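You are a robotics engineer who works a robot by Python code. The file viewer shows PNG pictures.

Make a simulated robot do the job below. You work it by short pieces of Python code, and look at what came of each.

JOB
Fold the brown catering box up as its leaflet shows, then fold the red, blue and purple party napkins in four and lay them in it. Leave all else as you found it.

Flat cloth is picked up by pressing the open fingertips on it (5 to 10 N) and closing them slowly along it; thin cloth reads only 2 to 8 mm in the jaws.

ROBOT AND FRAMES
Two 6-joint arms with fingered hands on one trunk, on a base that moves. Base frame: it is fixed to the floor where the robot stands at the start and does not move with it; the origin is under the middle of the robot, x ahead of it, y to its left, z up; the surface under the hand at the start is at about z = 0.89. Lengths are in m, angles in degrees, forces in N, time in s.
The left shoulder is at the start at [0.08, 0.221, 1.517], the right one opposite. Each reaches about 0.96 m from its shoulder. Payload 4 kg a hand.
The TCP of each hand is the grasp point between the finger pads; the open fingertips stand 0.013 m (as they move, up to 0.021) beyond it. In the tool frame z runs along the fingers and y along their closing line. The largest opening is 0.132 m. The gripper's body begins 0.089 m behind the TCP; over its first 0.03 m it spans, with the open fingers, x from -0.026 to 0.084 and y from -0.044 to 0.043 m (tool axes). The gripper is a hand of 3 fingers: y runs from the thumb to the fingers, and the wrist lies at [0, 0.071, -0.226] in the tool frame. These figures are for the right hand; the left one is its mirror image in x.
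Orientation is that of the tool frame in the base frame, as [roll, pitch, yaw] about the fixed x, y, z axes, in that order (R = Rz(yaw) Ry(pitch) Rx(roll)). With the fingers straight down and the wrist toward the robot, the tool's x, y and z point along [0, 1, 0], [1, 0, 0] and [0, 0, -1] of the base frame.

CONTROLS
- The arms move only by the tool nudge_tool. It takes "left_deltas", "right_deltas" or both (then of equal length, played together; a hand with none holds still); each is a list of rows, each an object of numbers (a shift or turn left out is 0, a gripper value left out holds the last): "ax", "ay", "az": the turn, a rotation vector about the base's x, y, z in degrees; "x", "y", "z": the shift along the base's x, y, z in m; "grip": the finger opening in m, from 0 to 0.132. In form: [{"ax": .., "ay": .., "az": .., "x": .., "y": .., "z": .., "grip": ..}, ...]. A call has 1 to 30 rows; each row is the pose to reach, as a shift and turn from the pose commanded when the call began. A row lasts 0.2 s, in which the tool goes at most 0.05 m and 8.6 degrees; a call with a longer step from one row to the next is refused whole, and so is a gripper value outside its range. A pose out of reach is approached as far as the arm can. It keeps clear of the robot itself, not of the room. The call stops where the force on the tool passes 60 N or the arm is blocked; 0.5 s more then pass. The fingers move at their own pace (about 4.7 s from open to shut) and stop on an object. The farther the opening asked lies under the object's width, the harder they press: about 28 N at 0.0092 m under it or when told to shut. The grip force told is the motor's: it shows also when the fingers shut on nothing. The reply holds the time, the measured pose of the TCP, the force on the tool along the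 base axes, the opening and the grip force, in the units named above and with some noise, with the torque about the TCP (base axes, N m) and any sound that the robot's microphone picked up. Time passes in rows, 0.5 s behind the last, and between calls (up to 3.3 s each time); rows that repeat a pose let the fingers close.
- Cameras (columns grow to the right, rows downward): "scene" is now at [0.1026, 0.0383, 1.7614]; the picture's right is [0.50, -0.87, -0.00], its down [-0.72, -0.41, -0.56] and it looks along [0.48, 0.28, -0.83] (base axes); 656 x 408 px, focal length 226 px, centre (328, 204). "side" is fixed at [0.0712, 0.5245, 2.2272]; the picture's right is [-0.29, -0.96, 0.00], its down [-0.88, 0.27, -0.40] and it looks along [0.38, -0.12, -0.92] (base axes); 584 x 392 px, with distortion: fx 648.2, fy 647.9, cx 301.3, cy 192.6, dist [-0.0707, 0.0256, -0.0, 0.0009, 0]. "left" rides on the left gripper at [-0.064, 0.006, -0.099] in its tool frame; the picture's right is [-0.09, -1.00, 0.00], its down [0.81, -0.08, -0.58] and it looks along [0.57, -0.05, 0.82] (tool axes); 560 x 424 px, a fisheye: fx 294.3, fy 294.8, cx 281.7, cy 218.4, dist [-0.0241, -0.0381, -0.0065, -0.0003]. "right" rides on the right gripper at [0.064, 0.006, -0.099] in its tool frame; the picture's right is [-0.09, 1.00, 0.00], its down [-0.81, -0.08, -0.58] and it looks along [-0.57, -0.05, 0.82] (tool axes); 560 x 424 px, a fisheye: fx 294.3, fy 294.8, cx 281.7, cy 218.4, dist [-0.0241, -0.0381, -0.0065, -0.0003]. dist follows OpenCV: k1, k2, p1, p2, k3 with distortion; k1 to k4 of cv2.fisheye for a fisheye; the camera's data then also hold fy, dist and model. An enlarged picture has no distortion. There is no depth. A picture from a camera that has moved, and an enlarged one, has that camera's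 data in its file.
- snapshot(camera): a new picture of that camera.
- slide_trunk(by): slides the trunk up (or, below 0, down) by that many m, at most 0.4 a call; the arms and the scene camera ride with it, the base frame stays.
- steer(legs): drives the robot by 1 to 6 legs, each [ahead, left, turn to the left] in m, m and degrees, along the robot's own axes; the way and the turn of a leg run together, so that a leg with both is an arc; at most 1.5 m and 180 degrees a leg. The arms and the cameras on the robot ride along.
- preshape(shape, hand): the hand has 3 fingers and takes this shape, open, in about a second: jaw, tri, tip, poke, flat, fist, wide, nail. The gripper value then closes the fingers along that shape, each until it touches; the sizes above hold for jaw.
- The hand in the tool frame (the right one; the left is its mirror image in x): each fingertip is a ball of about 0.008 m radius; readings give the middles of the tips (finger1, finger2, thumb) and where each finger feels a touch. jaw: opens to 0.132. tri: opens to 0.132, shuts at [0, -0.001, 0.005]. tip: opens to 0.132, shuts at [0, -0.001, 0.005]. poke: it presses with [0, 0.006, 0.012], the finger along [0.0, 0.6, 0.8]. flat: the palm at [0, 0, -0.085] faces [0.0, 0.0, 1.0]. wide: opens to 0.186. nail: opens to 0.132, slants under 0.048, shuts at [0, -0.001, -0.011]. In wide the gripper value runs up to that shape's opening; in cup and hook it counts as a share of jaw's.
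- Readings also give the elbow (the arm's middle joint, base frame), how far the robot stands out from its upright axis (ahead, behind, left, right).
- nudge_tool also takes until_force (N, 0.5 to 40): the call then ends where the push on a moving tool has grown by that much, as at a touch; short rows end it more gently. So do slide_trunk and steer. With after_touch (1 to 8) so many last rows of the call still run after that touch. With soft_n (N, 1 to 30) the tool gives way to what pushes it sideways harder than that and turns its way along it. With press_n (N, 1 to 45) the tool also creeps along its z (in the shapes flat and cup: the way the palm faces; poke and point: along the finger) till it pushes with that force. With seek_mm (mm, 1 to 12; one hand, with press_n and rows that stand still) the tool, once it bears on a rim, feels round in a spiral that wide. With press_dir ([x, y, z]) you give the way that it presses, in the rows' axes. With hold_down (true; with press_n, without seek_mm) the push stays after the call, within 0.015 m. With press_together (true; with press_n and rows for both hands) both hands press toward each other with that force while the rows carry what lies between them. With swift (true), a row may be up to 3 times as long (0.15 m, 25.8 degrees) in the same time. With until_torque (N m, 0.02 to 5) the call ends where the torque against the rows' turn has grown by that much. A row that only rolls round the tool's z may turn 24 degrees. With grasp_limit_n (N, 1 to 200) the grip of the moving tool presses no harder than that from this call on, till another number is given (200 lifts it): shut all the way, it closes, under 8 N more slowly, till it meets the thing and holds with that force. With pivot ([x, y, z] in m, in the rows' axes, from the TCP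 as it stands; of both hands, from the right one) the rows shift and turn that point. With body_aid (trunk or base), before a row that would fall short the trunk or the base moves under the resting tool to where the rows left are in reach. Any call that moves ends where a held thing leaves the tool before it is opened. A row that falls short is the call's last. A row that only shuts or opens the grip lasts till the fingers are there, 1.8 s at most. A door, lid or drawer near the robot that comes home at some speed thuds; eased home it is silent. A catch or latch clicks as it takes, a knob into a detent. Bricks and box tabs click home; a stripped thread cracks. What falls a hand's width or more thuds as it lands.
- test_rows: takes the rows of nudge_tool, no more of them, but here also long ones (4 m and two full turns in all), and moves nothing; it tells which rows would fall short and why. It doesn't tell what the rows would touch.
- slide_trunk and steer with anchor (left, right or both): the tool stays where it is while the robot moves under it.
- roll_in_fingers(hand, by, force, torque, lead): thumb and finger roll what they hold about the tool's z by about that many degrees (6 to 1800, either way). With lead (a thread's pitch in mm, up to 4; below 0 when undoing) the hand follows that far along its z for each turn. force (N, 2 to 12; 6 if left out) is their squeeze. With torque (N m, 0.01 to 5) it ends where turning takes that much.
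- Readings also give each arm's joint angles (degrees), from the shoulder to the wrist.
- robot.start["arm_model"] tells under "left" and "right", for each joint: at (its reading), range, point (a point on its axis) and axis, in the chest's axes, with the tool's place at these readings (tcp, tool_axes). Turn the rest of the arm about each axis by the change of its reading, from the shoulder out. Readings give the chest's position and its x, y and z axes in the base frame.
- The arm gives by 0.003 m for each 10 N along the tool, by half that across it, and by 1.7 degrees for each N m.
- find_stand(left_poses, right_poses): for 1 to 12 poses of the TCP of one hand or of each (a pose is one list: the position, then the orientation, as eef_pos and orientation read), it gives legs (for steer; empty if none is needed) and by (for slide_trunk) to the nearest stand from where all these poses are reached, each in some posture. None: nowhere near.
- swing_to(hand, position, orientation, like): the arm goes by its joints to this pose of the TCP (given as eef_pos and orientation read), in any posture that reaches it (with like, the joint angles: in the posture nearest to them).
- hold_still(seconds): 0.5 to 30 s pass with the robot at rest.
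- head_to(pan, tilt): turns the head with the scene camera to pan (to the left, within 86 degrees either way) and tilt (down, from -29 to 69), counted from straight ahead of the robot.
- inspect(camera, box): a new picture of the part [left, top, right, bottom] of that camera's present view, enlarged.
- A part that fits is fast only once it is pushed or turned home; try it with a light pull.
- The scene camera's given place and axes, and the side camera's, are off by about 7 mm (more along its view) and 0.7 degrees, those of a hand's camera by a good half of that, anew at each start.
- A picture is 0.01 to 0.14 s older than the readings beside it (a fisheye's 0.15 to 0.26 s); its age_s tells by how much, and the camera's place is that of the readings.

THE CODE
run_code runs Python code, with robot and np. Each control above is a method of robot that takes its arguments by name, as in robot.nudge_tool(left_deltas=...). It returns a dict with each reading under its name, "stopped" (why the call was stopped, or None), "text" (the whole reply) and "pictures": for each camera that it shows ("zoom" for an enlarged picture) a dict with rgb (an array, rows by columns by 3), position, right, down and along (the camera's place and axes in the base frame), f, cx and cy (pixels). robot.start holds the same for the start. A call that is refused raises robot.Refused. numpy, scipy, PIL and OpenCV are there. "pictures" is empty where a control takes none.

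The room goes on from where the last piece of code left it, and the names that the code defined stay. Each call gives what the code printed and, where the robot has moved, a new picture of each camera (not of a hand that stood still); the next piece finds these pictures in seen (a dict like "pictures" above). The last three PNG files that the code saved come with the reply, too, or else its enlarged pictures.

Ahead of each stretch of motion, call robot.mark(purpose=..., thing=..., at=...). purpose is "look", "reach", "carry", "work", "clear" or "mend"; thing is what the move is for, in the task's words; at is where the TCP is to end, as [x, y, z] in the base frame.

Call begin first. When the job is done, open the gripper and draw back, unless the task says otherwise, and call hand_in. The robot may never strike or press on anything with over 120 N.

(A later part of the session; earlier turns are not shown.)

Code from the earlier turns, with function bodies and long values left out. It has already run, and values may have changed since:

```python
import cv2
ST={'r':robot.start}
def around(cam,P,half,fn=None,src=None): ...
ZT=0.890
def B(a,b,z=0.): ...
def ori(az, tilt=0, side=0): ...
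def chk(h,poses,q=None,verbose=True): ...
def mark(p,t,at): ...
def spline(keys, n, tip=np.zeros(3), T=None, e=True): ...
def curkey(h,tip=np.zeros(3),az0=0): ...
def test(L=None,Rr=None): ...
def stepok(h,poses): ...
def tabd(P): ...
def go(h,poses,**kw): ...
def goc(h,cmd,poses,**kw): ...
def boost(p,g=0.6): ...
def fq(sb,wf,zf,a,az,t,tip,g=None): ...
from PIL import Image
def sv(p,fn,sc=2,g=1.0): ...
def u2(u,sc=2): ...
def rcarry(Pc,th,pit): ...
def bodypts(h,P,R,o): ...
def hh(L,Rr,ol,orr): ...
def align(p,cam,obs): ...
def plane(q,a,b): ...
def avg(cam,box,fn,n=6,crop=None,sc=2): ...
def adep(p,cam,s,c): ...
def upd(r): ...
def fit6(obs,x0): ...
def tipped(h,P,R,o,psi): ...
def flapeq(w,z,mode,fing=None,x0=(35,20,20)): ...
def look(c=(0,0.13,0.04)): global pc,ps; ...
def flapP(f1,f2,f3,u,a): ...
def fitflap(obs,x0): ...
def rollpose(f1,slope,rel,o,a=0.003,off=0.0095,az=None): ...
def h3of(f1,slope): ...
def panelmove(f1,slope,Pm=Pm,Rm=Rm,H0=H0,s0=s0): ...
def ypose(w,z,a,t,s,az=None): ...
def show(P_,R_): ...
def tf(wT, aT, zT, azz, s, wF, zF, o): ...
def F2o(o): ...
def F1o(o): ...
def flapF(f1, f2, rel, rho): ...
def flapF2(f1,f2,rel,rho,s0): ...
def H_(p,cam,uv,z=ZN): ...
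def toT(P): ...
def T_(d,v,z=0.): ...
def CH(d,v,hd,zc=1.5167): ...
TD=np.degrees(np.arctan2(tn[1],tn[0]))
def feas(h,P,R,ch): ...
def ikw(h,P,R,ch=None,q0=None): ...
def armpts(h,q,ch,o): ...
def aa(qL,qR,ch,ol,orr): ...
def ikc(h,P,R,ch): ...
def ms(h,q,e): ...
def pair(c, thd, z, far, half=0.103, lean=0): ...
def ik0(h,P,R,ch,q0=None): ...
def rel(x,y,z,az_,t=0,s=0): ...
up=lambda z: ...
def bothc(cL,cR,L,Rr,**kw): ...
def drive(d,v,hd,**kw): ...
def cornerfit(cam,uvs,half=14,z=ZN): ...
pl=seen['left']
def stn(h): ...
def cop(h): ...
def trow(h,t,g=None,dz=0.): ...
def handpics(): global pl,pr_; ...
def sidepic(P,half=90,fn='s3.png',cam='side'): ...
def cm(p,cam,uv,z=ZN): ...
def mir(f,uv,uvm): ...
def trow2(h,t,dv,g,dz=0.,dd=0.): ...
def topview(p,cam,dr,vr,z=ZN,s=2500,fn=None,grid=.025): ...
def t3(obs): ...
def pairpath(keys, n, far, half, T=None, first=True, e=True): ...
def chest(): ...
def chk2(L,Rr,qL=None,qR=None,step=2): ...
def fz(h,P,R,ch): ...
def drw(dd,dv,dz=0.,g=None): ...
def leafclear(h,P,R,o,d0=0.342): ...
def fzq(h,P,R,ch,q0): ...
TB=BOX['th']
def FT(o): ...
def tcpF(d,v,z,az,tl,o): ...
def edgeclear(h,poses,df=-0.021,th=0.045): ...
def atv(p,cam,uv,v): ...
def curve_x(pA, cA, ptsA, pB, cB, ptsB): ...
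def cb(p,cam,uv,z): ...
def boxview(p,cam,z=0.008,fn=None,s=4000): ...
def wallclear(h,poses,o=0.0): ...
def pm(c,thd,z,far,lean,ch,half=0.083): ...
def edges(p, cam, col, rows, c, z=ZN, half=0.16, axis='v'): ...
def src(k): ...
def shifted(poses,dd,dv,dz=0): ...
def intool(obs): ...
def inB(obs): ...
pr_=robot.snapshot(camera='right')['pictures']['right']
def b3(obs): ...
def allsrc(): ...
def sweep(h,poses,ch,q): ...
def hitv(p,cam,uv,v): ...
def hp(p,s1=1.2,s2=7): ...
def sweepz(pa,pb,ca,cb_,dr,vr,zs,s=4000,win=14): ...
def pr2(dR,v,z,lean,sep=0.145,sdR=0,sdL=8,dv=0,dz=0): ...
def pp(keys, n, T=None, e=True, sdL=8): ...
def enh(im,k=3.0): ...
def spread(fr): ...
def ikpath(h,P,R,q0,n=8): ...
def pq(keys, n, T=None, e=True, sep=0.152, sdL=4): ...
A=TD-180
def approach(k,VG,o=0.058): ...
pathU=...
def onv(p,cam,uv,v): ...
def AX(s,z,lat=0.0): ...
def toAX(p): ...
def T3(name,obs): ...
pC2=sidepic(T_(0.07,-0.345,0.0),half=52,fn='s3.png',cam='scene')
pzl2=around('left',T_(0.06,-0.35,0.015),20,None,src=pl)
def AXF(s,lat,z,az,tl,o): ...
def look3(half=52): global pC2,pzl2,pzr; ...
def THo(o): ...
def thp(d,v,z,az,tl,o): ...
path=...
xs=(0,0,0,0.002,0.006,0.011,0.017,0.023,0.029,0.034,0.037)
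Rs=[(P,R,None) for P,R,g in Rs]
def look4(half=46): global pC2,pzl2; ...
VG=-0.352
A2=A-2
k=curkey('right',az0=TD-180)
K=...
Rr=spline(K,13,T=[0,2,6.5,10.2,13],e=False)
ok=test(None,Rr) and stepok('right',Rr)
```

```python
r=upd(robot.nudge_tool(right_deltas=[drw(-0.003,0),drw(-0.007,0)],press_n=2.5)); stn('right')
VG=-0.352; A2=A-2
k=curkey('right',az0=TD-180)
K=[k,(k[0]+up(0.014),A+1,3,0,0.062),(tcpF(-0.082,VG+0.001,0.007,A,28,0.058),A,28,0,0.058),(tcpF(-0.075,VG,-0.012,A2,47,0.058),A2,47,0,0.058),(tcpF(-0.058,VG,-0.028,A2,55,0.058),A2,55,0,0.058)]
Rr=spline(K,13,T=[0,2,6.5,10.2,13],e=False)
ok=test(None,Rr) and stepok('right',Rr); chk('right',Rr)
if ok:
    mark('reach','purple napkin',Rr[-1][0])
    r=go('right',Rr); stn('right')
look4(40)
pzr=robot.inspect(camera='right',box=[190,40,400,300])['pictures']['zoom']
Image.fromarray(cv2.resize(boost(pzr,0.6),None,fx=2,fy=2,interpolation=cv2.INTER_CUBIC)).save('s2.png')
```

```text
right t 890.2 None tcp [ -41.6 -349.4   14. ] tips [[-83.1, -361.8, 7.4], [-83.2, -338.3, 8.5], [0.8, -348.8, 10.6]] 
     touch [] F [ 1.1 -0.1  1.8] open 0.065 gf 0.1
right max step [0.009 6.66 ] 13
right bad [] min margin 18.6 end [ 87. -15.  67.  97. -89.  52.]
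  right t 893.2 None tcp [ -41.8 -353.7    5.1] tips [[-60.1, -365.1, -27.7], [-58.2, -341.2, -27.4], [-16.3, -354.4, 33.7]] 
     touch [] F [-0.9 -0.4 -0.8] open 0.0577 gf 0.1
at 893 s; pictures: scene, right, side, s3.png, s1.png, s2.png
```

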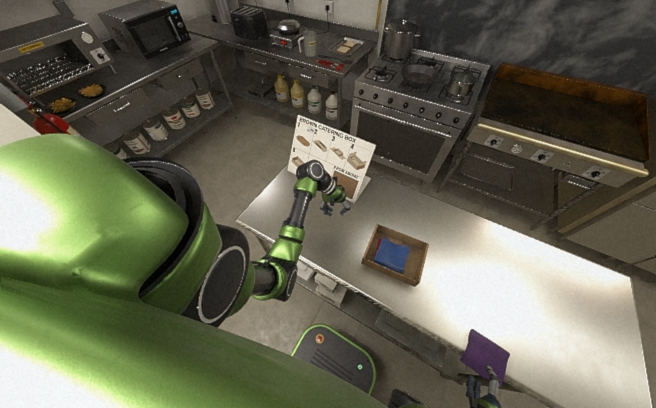

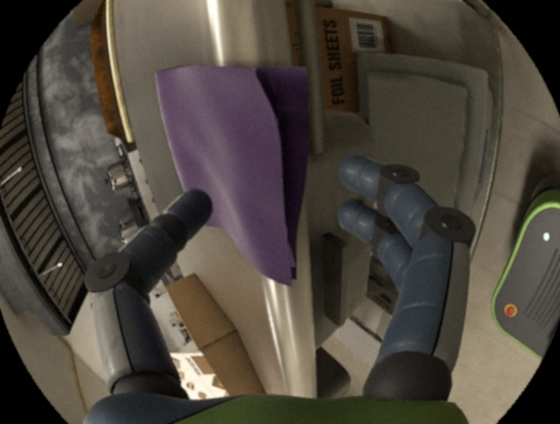

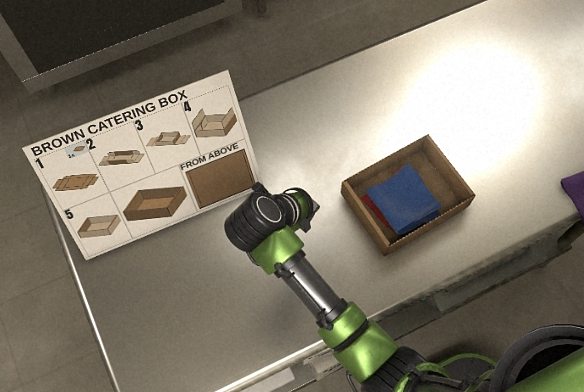

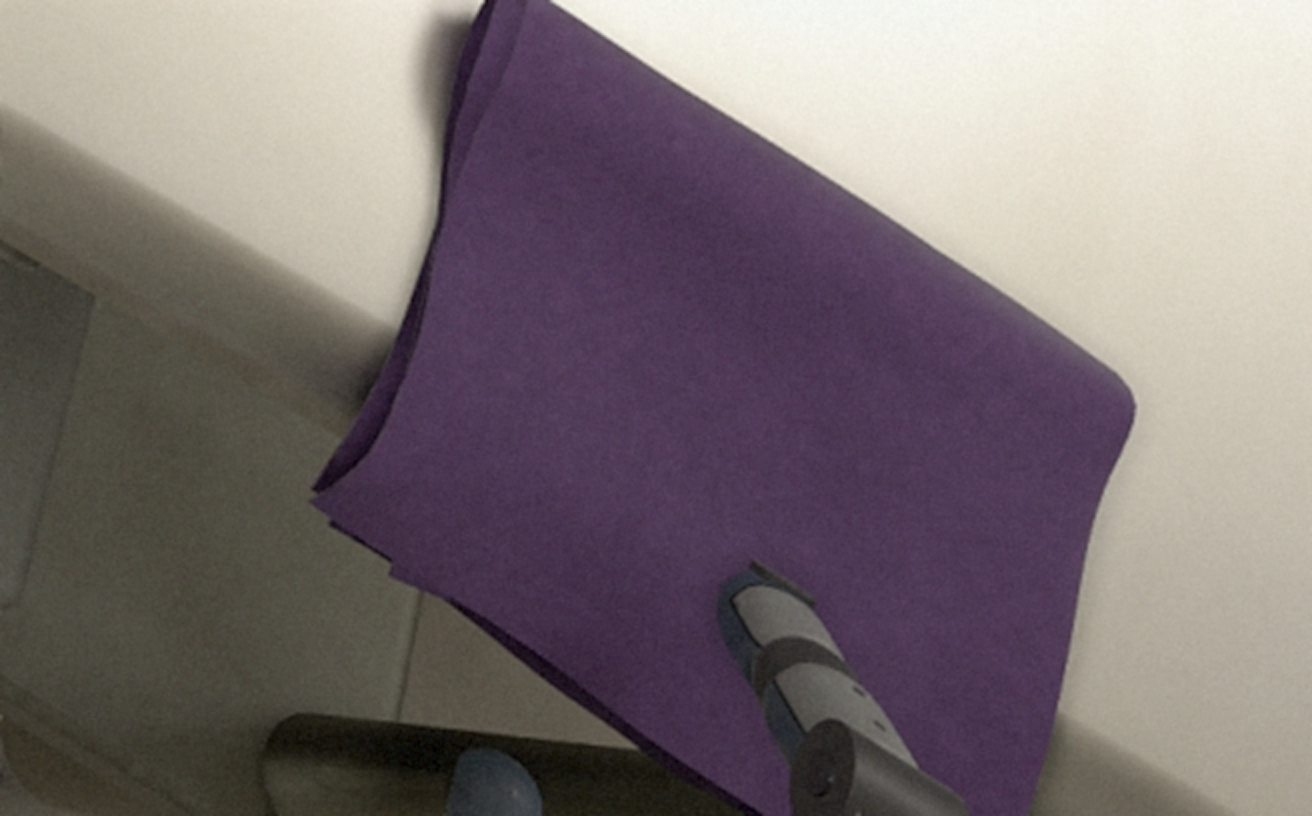

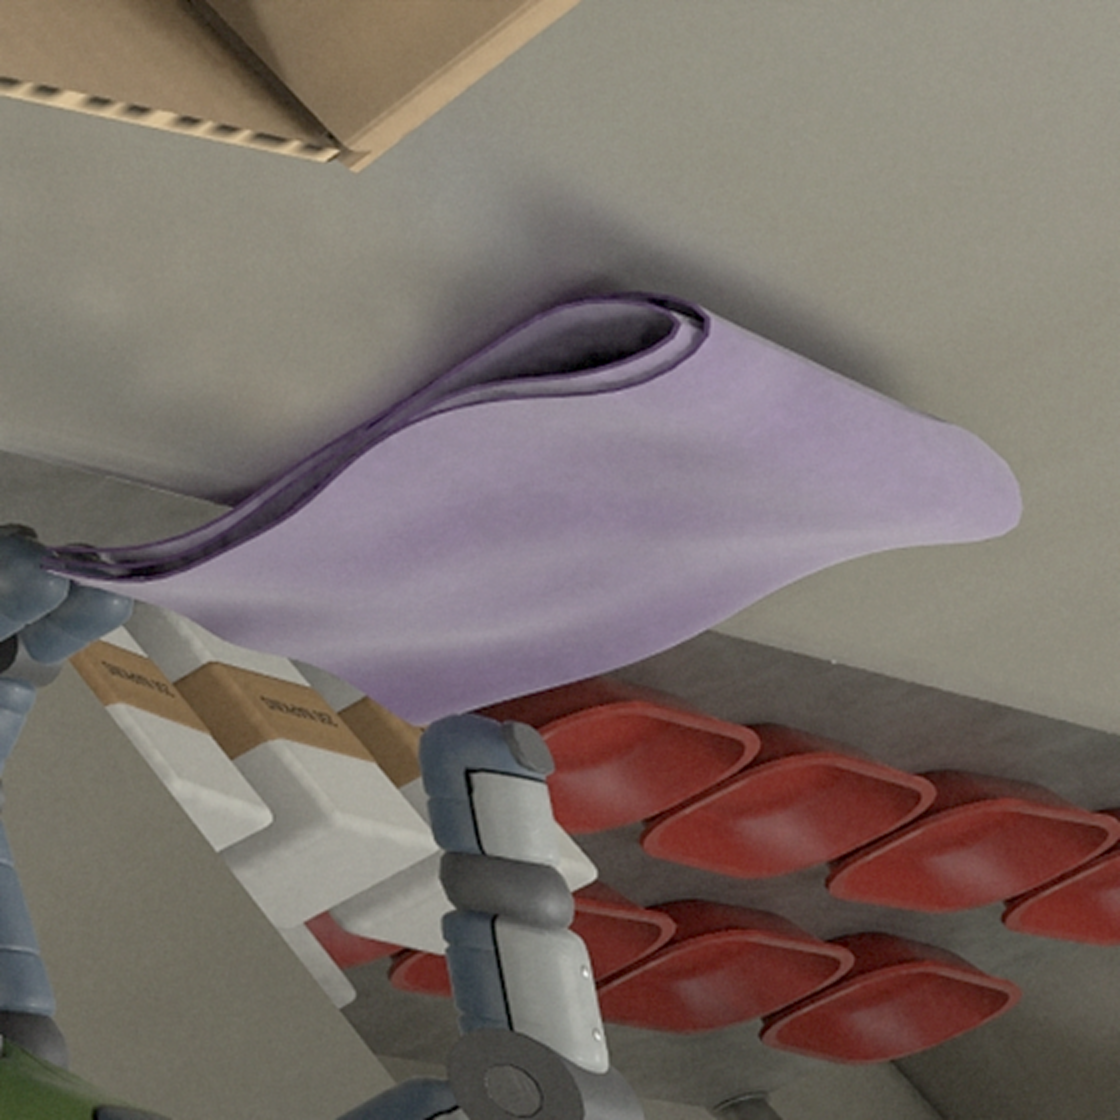

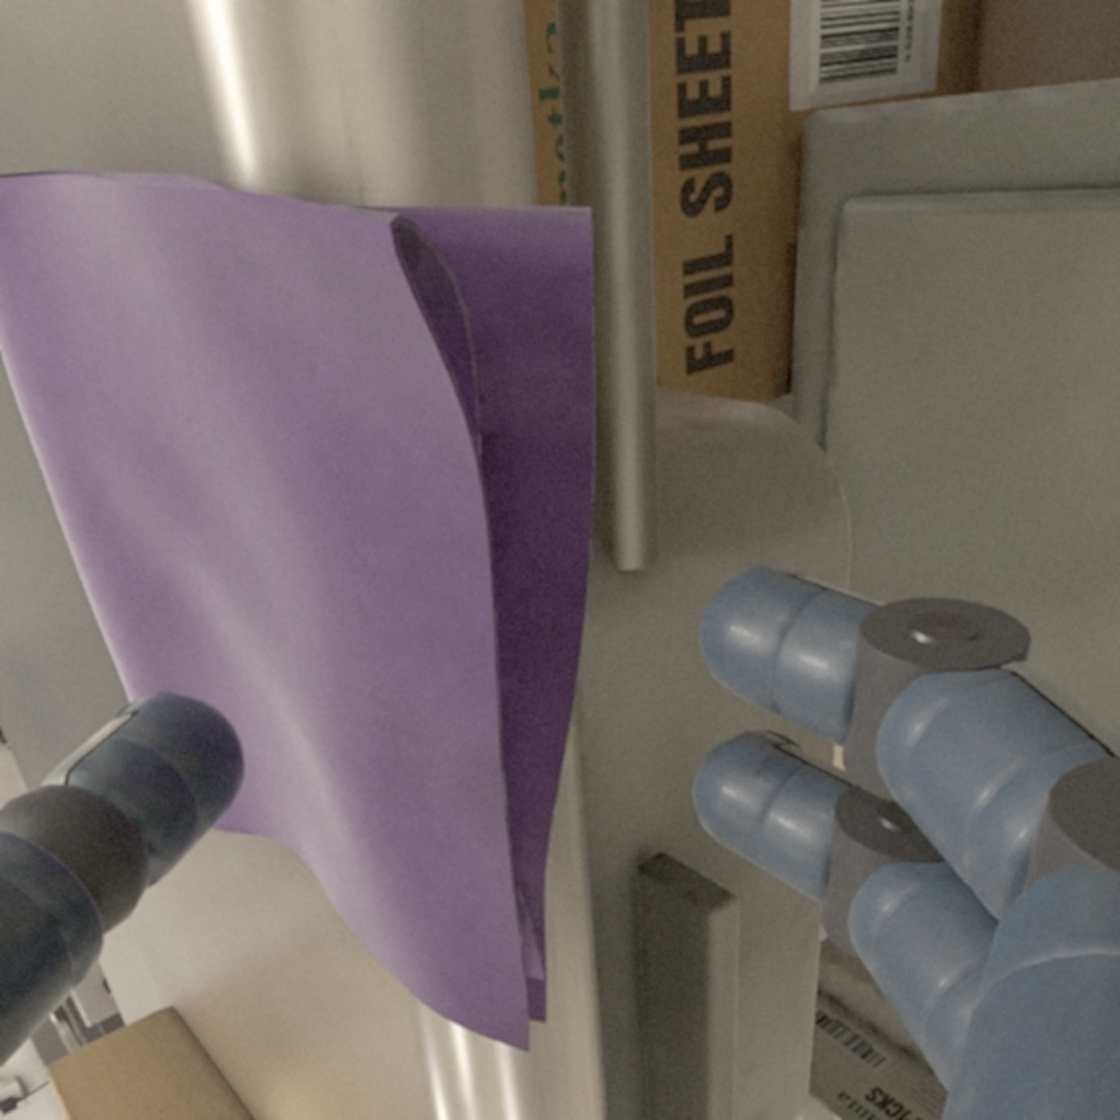

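```python
pC3=sidepic(T_(-0.03,-0.36,-0.005),half=34,fn='s3.png',cam='scene')
for v in (-0.33,-0.35,-0.37):
    pass
print([ (uv,[cm(pzr,'right',uv,ZT+z).tolist() for z in (-0.005,-0.010,-0.015,-0.02)]) for uv in ((588,580),(575,700),(556,810))])
print(t3([(pzr,'right',(529,1050)),(pC2,'scene',(309,501))]),t3([(pzr,'right',(546,1021)),(pC2,'scene',(329,524))]))
```

```text
[((588, 580), [[-59.2, -378.5], [-52.9, -375.3], [-46.7, -372.1], [-40.4, -368.9]]), ((575, 700), [[-55.5, -363.1], [-49.0, -358.7], [-42.4, -354.3], [-35.9, -349.9]]), ((556, 810), [[-49.9, -345.2], [-42.9, -339.4], [-35.9, -333.6], [-28.9, -327.8]])]
(array([ -34.4, -288.3,   -6.1]), [[-0.3, -0.3], [-0.5, 2.2]]) (array([ -35.7, -294. ,   -9.2]), [[-0.7, -0.6], [-0.8, 2.4]])
at 893 s; pictures: s3.png
```

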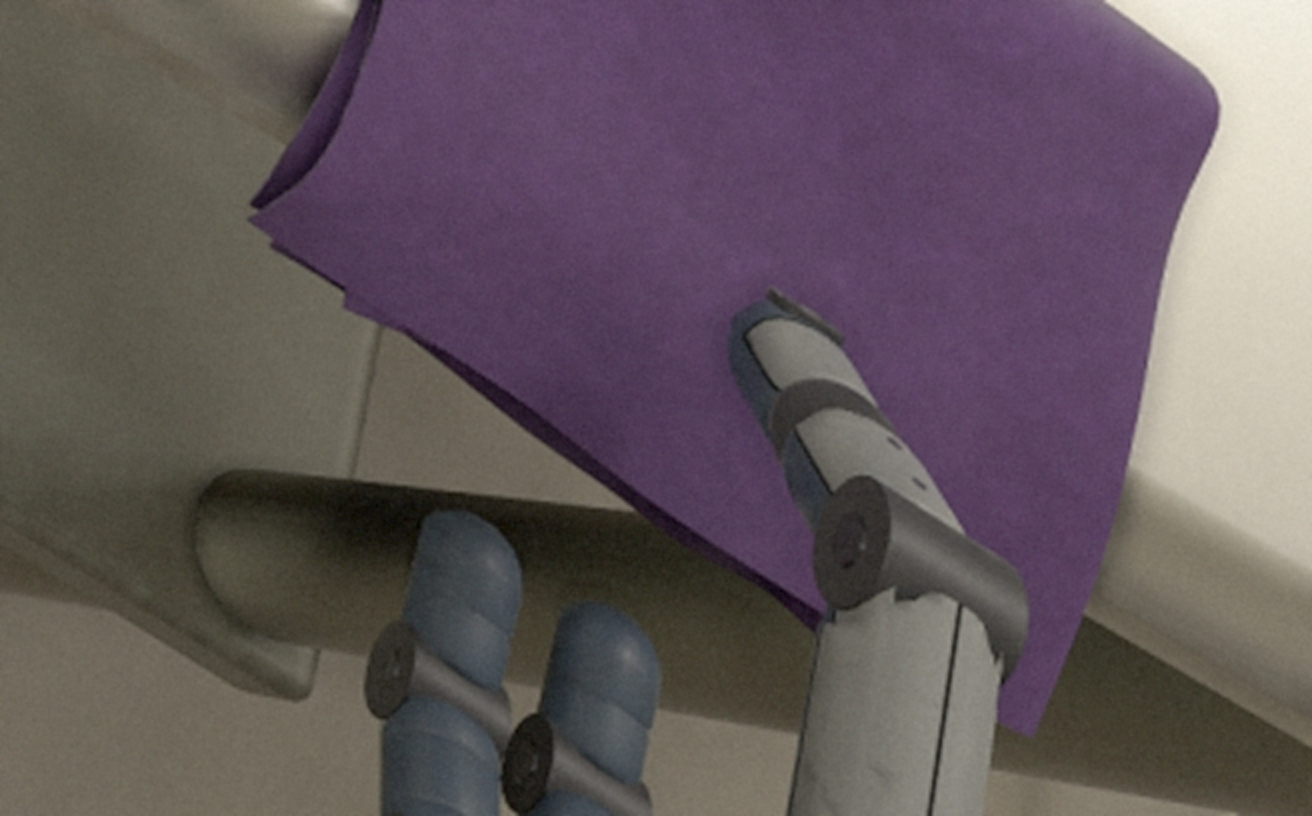

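```python
azs=[-2,-1.5,-1,-0.5,-0.5,-0.5,-0.5,-0.5,-1,-1]
U=[(tcpF(d,VG,z,A+y,55,o),ori(A+y,55),o) for (d,z,o),y in zip(pathU[:10],azs)]
assert test(None,U) and stepok('right',U)
mark('reach','purple napkin',U[-1][0])
r=go('right',U); stn('right')
look4(40)
pzr=robot.inspect(camera='right',box=[190,40,400,310])['pictures']['zoom']
Image.fromarray(cv2.resize(boost(pzr,0.55),None,fx=2,fy=2,interpolation=cv2.INTER_CUBIC)).save('s2.png')
```

```text
right max step [0.014 0.608] 10
  right t 895.8 None tcp [ -14.4 -350.8   29.5] tips [[-24.2, -362.6, 7.3], [-24.4, -338.4, 6.2], [0.9, -350.5, 47.1]] 
     touch [] F [ 0.1 -0.1 -1.5] open 0.0333 gf 4.0
at 896 s; pictures: scene, right, side, s3.png, s1.png, s2.png
```

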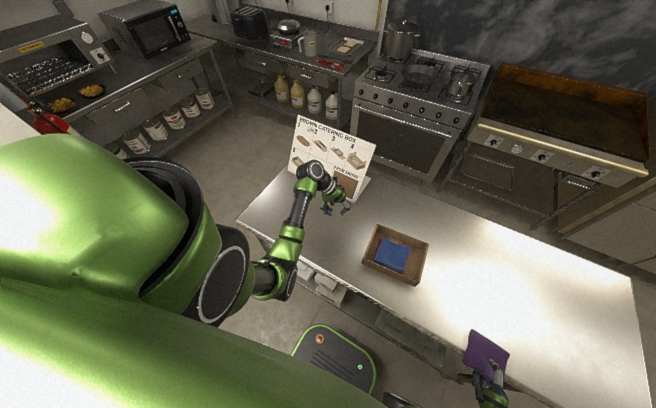

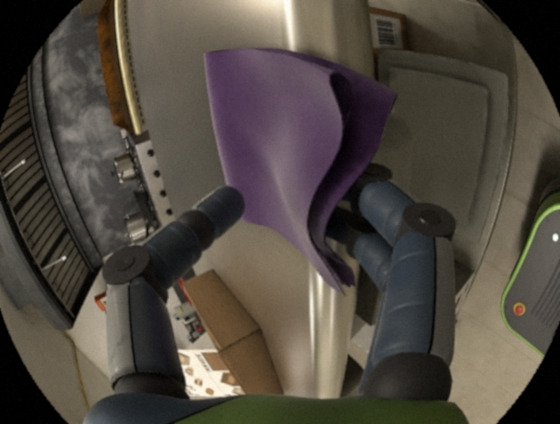

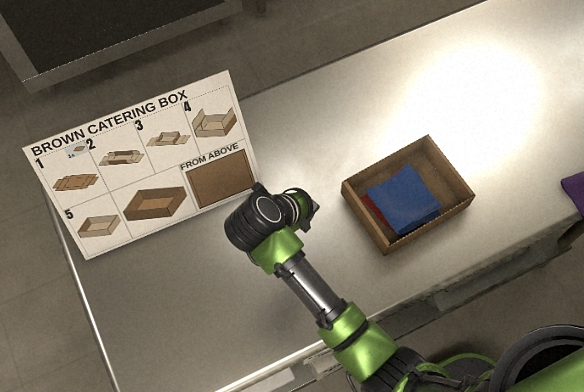

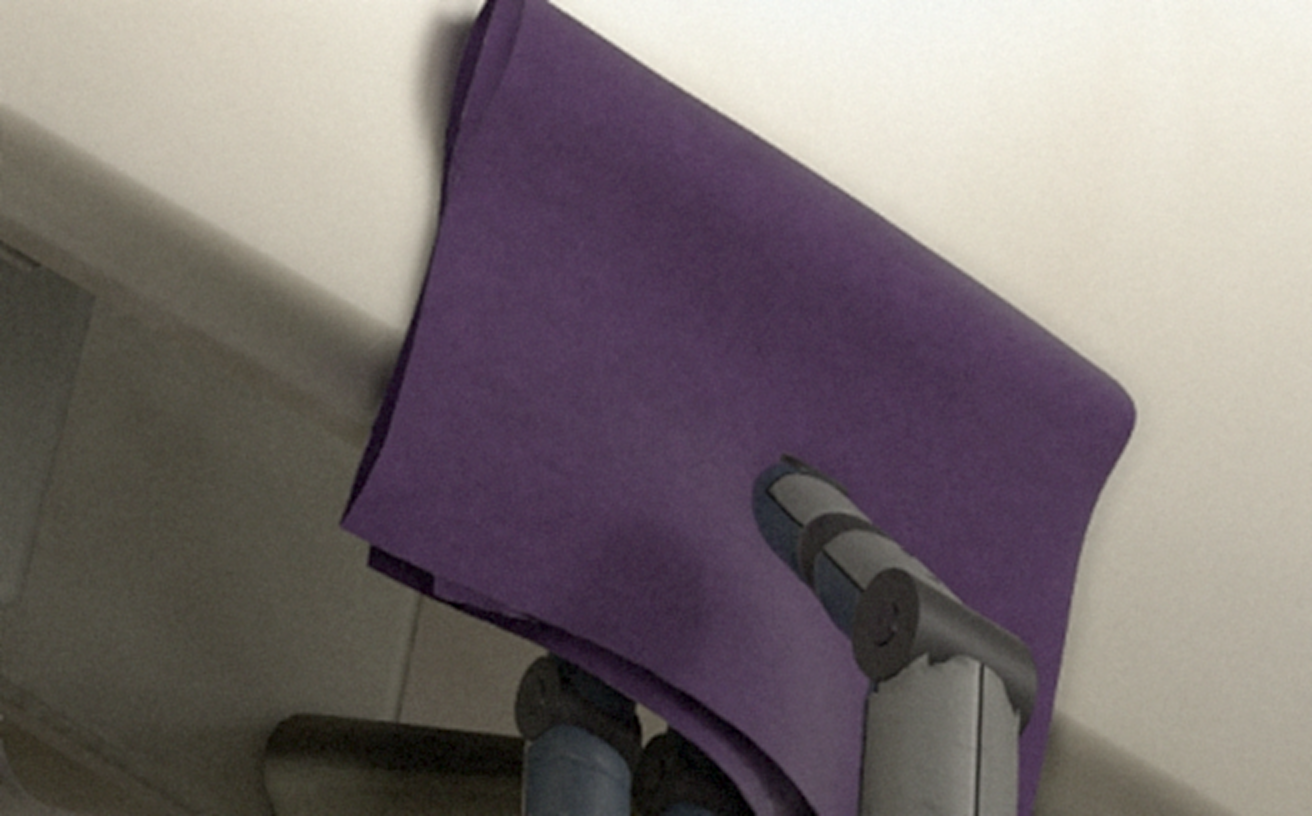

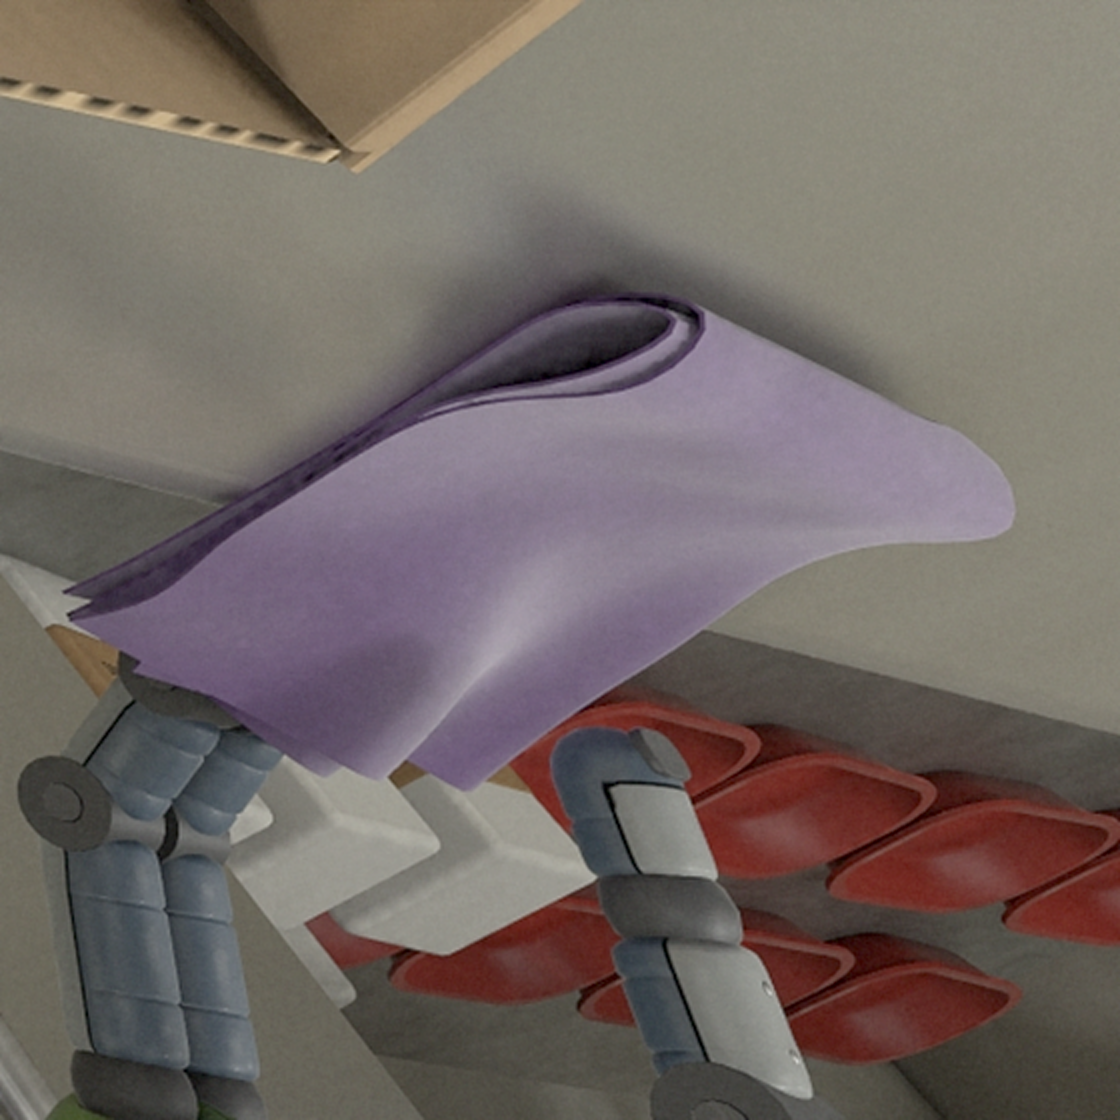

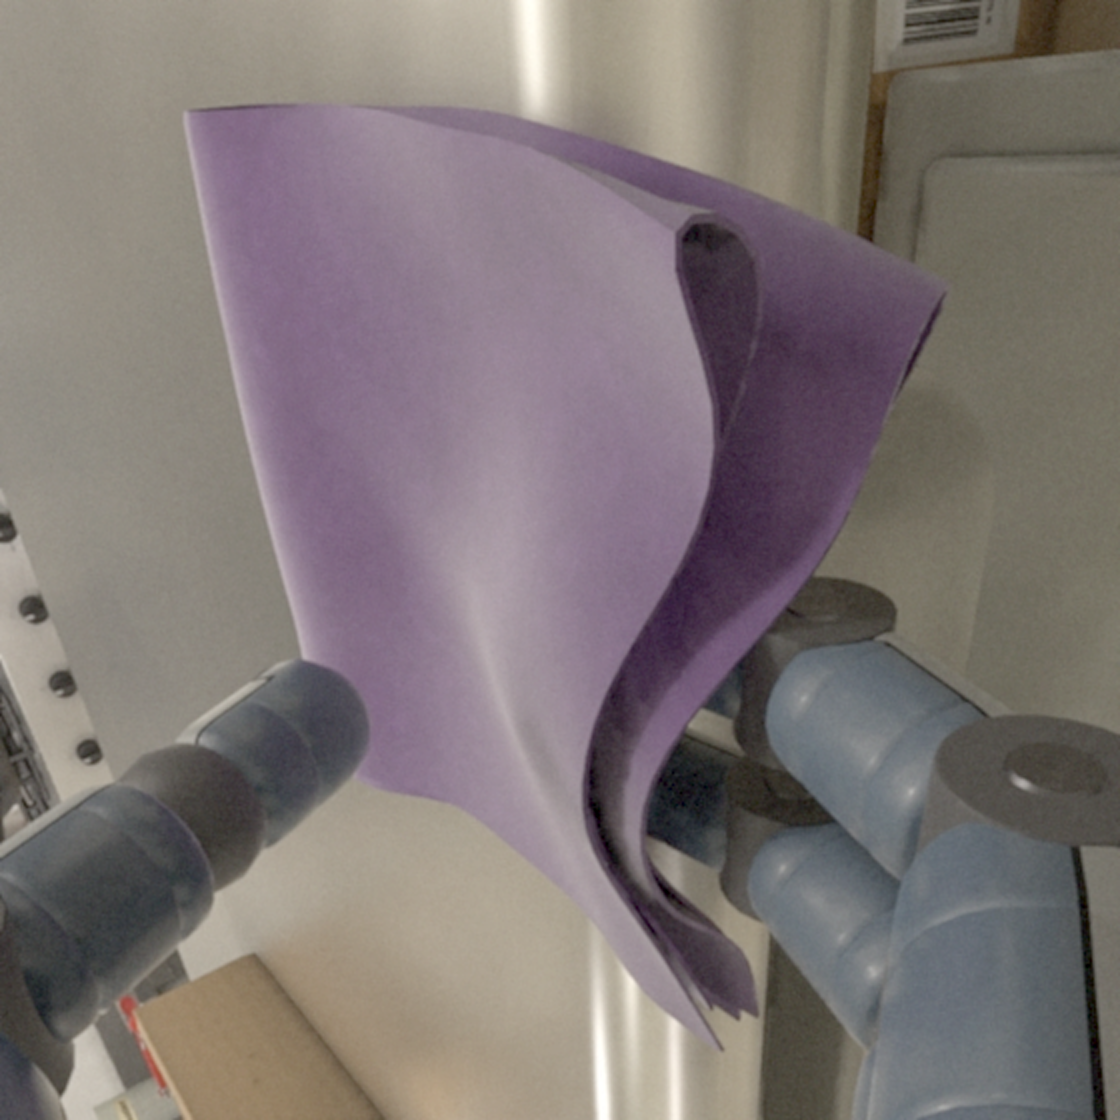

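```python
U=[(tcpF(d,VG,z,A-1,tl,o),ori(A-1,tl),o) for (d,z,o),tl in zip(pathU[10:],(55,55,54,53,52))]; U.append((U[-1][0],U[-1][1],0.0))
assert test(None,U) and stepok('right',U)
r=go('right',U,grasp_limit_n=7); stn('right')
look4(40)
pzr=robot.inspect(camera='right',box=[190,40,400,320])['pictures']['zoom']
Image.fromarray(cv2.resize(boost(pzr,0.55),None,fx=2,fy=2,interpolation=cv2.INTER_CUBIC)).save('s2.png')
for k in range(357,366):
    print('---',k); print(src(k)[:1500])
```

```text
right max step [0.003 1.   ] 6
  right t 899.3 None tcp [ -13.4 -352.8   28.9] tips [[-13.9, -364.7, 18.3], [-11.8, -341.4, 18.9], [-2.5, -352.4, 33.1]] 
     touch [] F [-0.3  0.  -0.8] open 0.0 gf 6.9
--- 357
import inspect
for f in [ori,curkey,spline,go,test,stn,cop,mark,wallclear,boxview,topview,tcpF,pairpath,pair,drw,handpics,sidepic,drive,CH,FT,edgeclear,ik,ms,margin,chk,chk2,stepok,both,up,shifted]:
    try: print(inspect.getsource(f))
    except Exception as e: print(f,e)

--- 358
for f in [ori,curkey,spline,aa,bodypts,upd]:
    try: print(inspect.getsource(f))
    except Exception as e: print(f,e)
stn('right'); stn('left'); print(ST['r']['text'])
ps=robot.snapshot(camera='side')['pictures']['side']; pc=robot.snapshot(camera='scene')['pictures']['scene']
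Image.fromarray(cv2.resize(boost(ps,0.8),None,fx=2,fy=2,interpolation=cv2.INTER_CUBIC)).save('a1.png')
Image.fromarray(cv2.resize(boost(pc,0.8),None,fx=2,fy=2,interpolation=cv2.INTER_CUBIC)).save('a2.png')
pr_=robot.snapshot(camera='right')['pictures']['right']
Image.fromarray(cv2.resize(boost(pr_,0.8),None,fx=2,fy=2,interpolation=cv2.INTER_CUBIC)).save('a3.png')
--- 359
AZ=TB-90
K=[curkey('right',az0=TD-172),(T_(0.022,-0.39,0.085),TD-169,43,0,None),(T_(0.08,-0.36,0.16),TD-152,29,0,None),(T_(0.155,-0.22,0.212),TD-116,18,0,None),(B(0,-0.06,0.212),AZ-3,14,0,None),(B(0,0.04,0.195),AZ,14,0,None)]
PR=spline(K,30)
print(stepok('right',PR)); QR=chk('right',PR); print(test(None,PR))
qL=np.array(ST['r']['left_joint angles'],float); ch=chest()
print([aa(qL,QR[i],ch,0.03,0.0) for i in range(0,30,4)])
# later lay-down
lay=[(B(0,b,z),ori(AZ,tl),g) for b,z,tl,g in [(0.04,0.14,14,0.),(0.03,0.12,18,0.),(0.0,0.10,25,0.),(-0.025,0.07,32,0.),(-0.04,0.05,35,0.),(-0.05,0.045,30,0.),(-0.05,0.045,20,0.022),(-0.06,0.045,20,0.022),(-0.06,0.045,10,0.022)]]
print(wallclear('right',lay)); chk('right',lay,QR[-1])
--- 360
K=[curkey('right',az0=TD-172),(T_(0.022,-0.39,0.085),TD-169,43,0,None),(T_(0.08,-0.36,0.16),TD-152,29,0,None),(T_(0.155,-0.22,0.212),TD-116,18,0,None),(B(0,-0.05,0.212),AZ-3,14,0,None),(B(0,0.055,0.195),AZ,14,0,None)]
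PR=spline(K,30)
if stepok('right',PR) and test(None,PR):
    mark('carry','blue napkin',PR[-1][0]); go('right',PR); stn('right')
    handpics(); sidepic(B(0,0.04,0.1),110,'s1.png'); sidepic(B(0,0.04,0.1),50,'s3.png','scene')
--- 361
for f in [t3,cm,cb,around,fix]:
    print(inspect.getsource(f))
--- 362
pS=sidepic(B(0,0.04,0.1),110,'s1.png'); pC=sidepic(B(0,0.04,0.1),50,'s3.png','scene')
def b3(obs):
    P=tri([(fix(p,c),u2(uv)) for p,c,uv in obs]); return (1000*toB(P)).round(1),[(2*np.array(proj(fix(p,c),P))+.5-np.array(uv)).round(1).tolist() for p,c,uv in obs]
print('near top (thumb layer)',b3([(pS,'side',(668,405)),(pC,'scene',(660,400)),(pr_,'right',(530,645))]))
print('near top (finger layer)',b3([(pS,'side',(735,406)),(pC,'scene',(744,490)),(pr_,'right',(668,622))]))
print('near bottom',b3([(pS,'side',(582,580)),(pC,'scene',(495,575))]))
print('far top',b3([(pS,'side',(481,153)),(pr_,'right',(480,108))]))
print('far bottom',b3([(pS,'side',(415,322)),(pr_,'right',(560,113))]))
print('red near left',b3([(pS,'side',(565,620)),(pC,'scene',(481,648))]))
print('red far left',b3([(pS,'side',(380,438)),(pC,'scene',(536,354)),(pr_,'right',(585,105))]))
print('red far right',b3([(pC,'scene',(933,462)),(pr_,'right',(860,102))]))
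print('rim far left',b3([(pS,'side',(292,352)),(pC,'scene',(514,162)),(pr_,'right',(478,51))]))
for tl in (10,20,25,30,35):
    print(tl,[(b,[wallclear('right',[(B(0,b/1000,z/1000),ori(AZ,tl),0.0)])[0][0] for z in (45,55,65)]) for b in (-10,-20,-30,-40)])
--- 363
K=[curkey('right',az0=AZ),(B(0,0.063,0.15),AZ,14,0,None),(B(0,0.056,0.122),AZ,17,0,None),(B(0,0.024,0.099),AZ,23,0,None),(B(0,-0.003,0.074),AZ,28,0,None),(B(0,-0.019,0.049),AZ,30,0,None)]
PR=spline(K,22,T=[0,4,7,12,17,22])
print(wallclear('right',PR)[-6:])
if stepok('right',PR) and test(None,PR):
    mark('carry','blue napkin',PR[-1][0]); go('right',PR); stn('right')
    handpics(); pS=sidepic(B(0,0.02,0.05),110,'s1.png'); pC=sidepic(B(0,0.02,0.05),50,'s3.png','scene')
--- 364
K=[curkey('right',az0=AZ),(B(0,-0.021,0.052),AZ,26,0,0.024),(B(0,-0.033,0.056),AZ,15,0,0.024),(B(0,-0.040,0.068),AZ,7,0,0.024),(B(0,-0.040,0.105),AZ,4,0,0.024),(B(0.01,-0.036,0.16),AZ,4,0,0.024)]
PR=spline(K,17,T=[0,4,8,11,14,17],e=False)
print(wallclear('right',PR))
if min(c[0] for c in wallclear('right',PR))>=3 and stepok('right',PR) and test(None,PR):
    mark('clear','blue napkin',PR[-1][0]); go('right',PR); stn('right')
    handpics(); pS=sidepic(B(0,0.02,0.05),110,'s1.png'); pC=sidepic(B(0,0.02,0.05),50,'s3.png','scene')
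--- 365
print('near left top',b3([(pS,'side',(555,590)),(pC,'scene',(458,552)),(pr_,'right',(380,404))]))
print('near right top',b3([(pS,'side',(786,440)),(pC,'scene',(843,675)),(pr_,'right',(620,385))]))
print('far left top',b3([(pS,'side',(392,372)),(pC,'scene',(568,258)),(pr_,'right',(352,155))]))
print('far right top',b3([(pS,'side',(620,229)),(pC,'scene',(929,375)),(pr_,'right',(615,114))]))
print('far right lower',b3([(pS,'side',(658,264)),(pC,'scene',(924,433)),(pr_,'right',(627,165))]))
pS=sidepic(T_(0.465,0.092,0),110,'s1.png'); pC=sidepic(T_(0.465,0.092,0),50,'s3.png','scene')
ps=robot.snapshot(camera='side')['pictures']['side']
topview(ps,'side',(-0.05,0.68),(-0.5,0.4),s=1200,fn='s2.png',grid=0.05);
at 900 s; pictures: scene, right, side, s3.png, s1.png, s2.png
```

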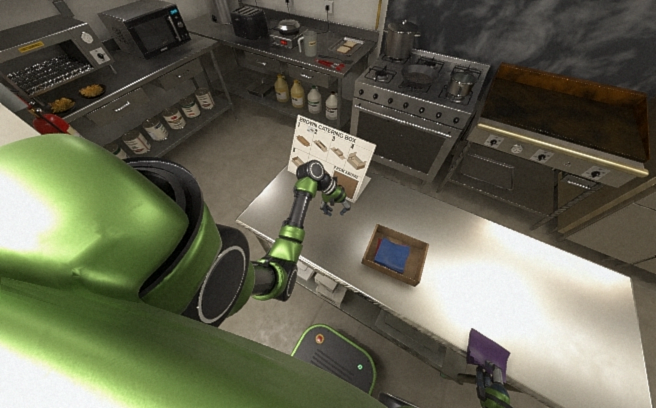

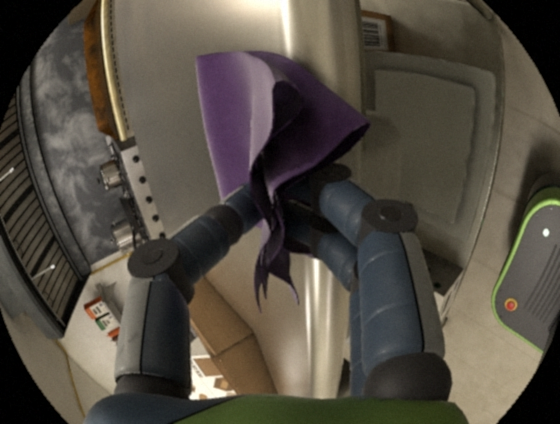

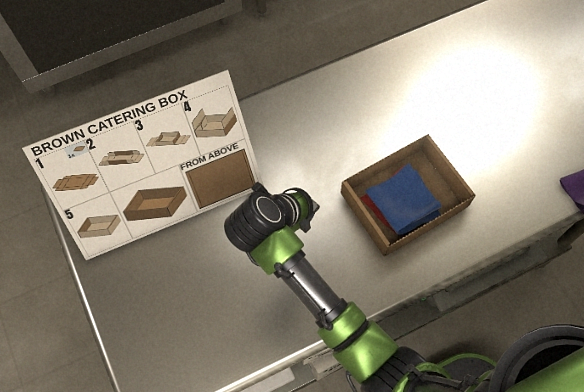

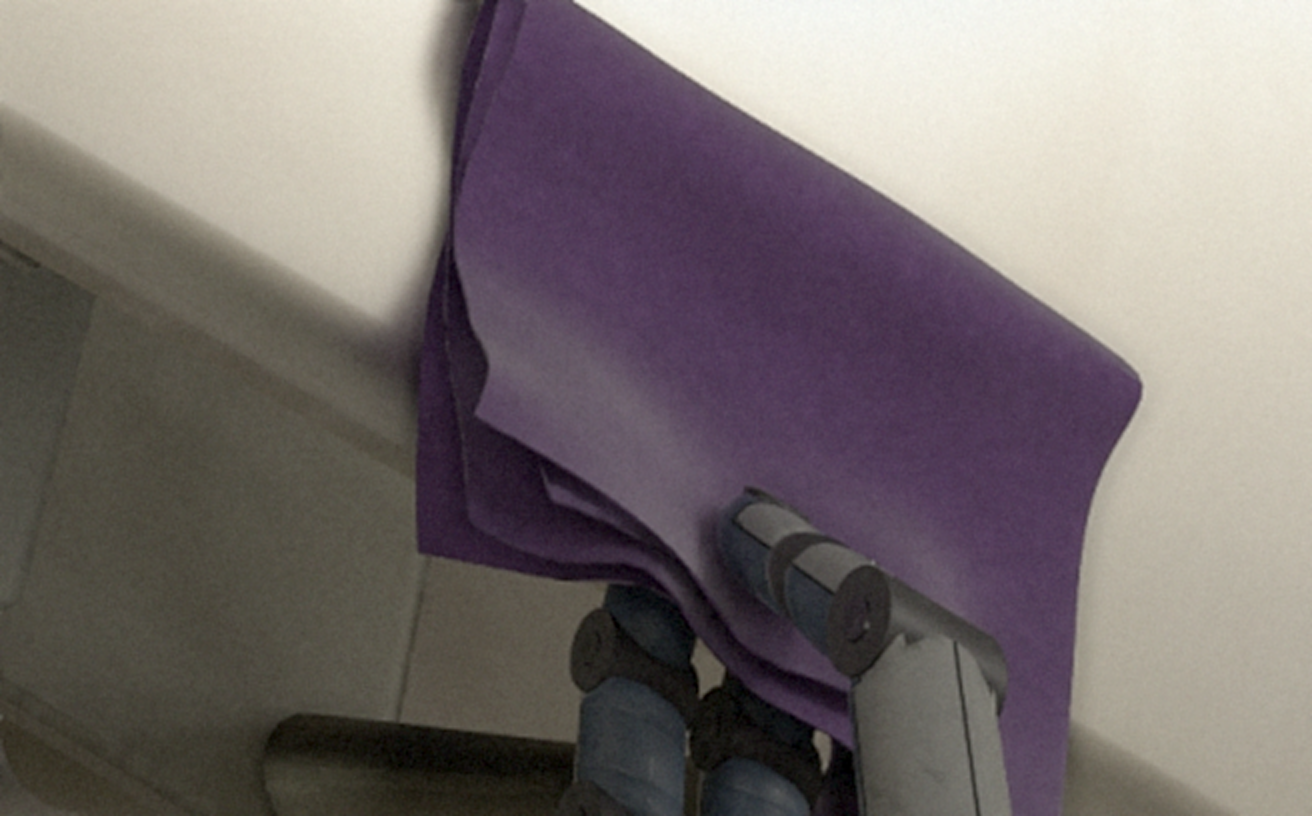

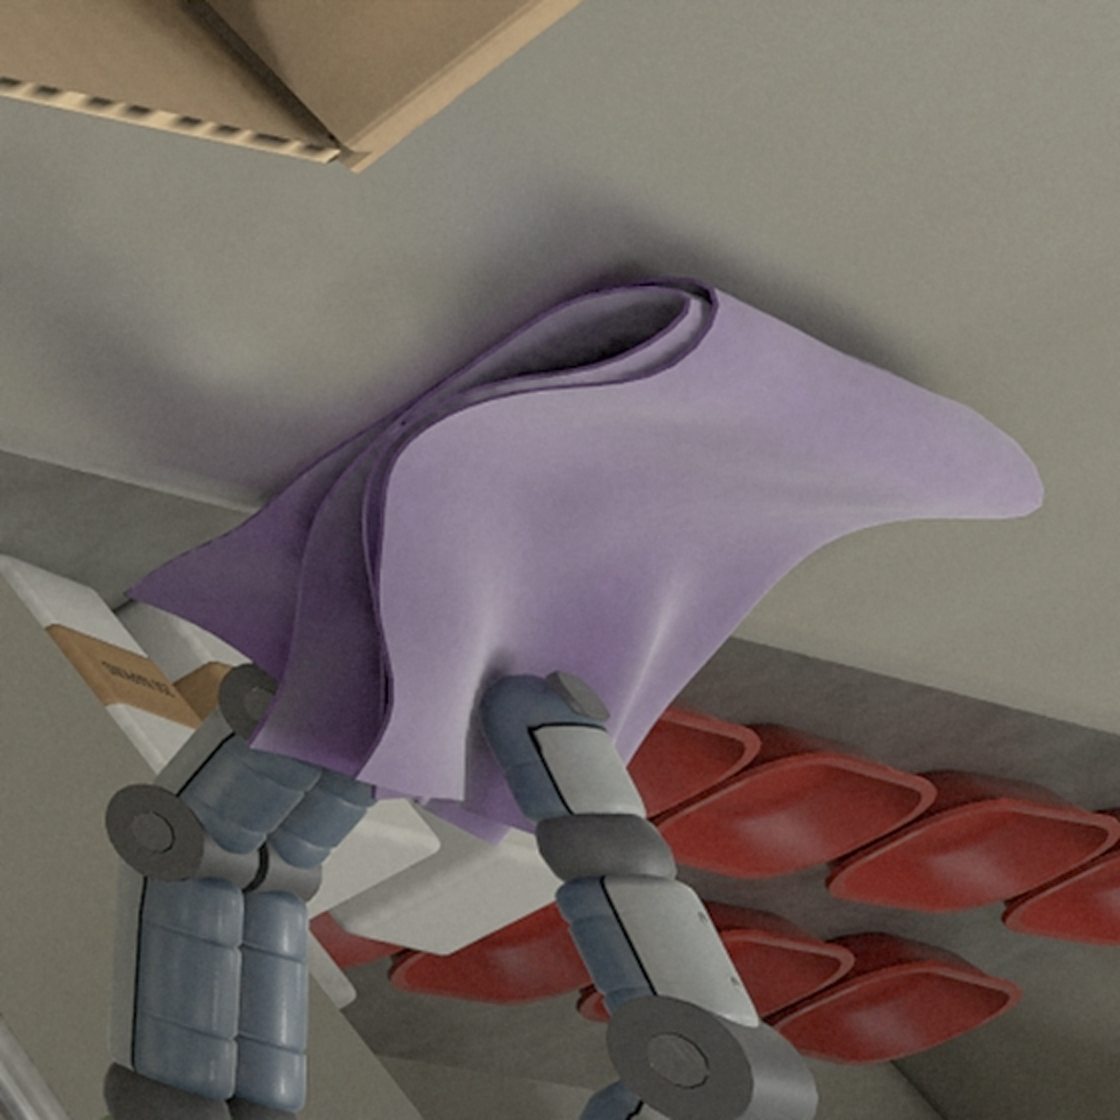

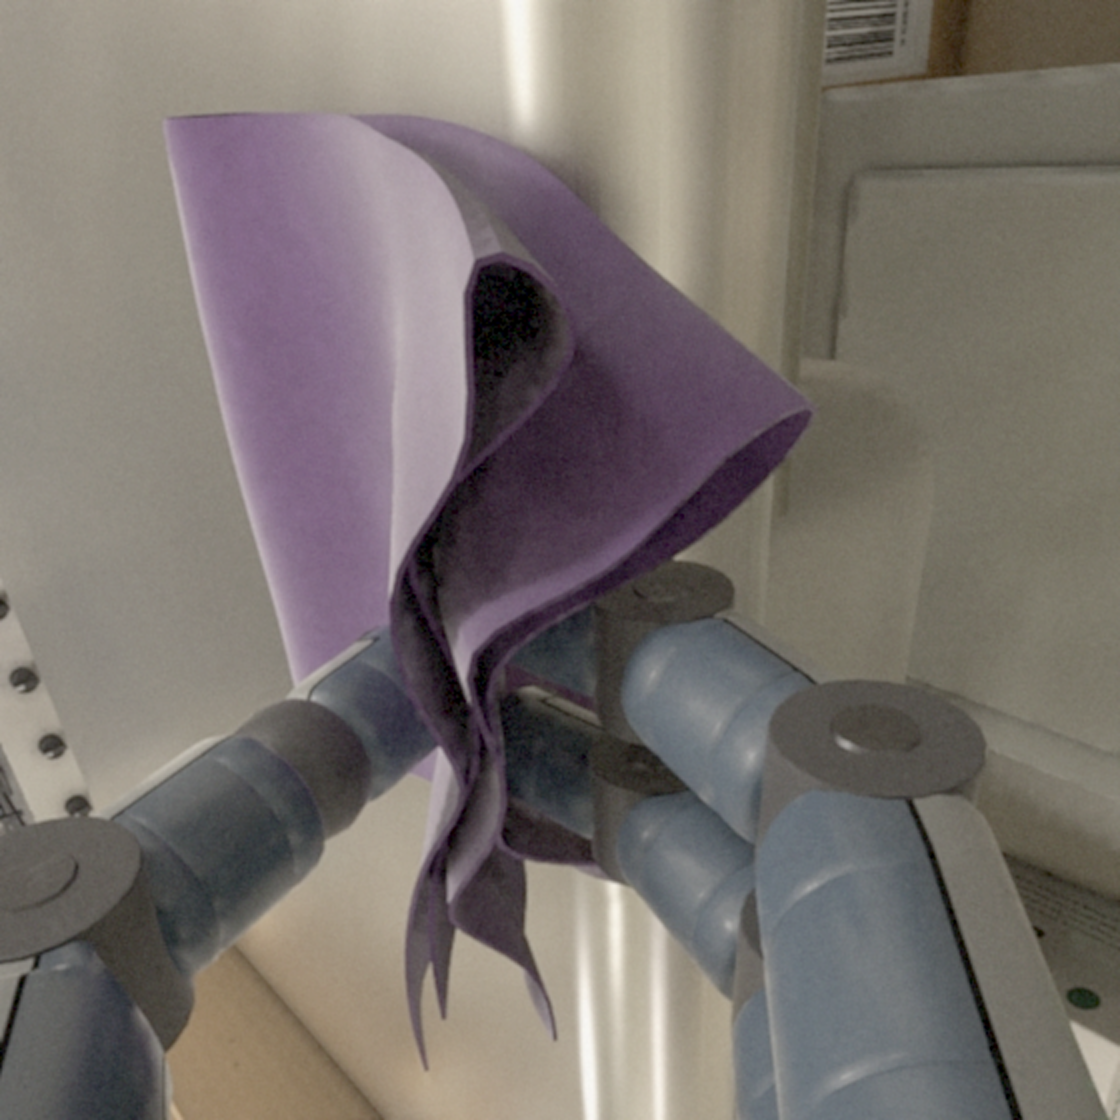

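```python
AZ=TB-90
K=[curkey('right',az0=TD-180),(T_(0.022,-0.350,0.085),TD-177,43,0,None),(T_(0.08,-0.325,0.16),TD-157,29,0,None),(T_(0.155,-0.205,0.215),TD-118,18,0,None),(B(0,-0.05,0.216),AZ-3,14,0,None),(B(0,0.050,0.200),AZ,14,0,None)]
PR=spline(K,30)
QR=chk('right',PR)
qL=np.array(ST['r']['left_joint angles'],float); ch=chest()
print([aa(qL,QR[i],ch,0.03,0.0) for i in range(1,30,4)])
if stepok('right',PR) and test(None,PR):
    mark('carry','purple napkin',PR[-1][0]); go('right',PR); stn('right')
    handpics(); pS=sidepic(B(0,0.04,0.1),110,'s1.png'); pC=sidepic(B(0,0.04,0.1),50,'s3.png','scene')
```

```text
right bad [] min margin 12.6 end [-15.  19.  86.  53. -91. 108.]
[(279, 'upper', 'upper'), (287, 'upper', 'upper'), (322, 'upper', 'upper'), (322, 'upper', 'upper'), (322, 'upper', 'upper'), (273, 'th2.0', 'th2.0'), (195, 'th2.0', 'th2.0'), (144, 'th2.0', 'th2.0')]
right max step [0.029 7.775] 30
  right t 906.2 None tcp [191.6  96.6 199.6] tips [[203.8, 91.4, 191.8], [180.7, 90.6, 190.9], [190.4, 106.6, 197.0]] 
     touch [] F [ 0.5 -0.2  0. ] open 0.0 gf 7.0
at 907 s; pictures: scene, right, side, s2.png, s1.png, s3.png
```

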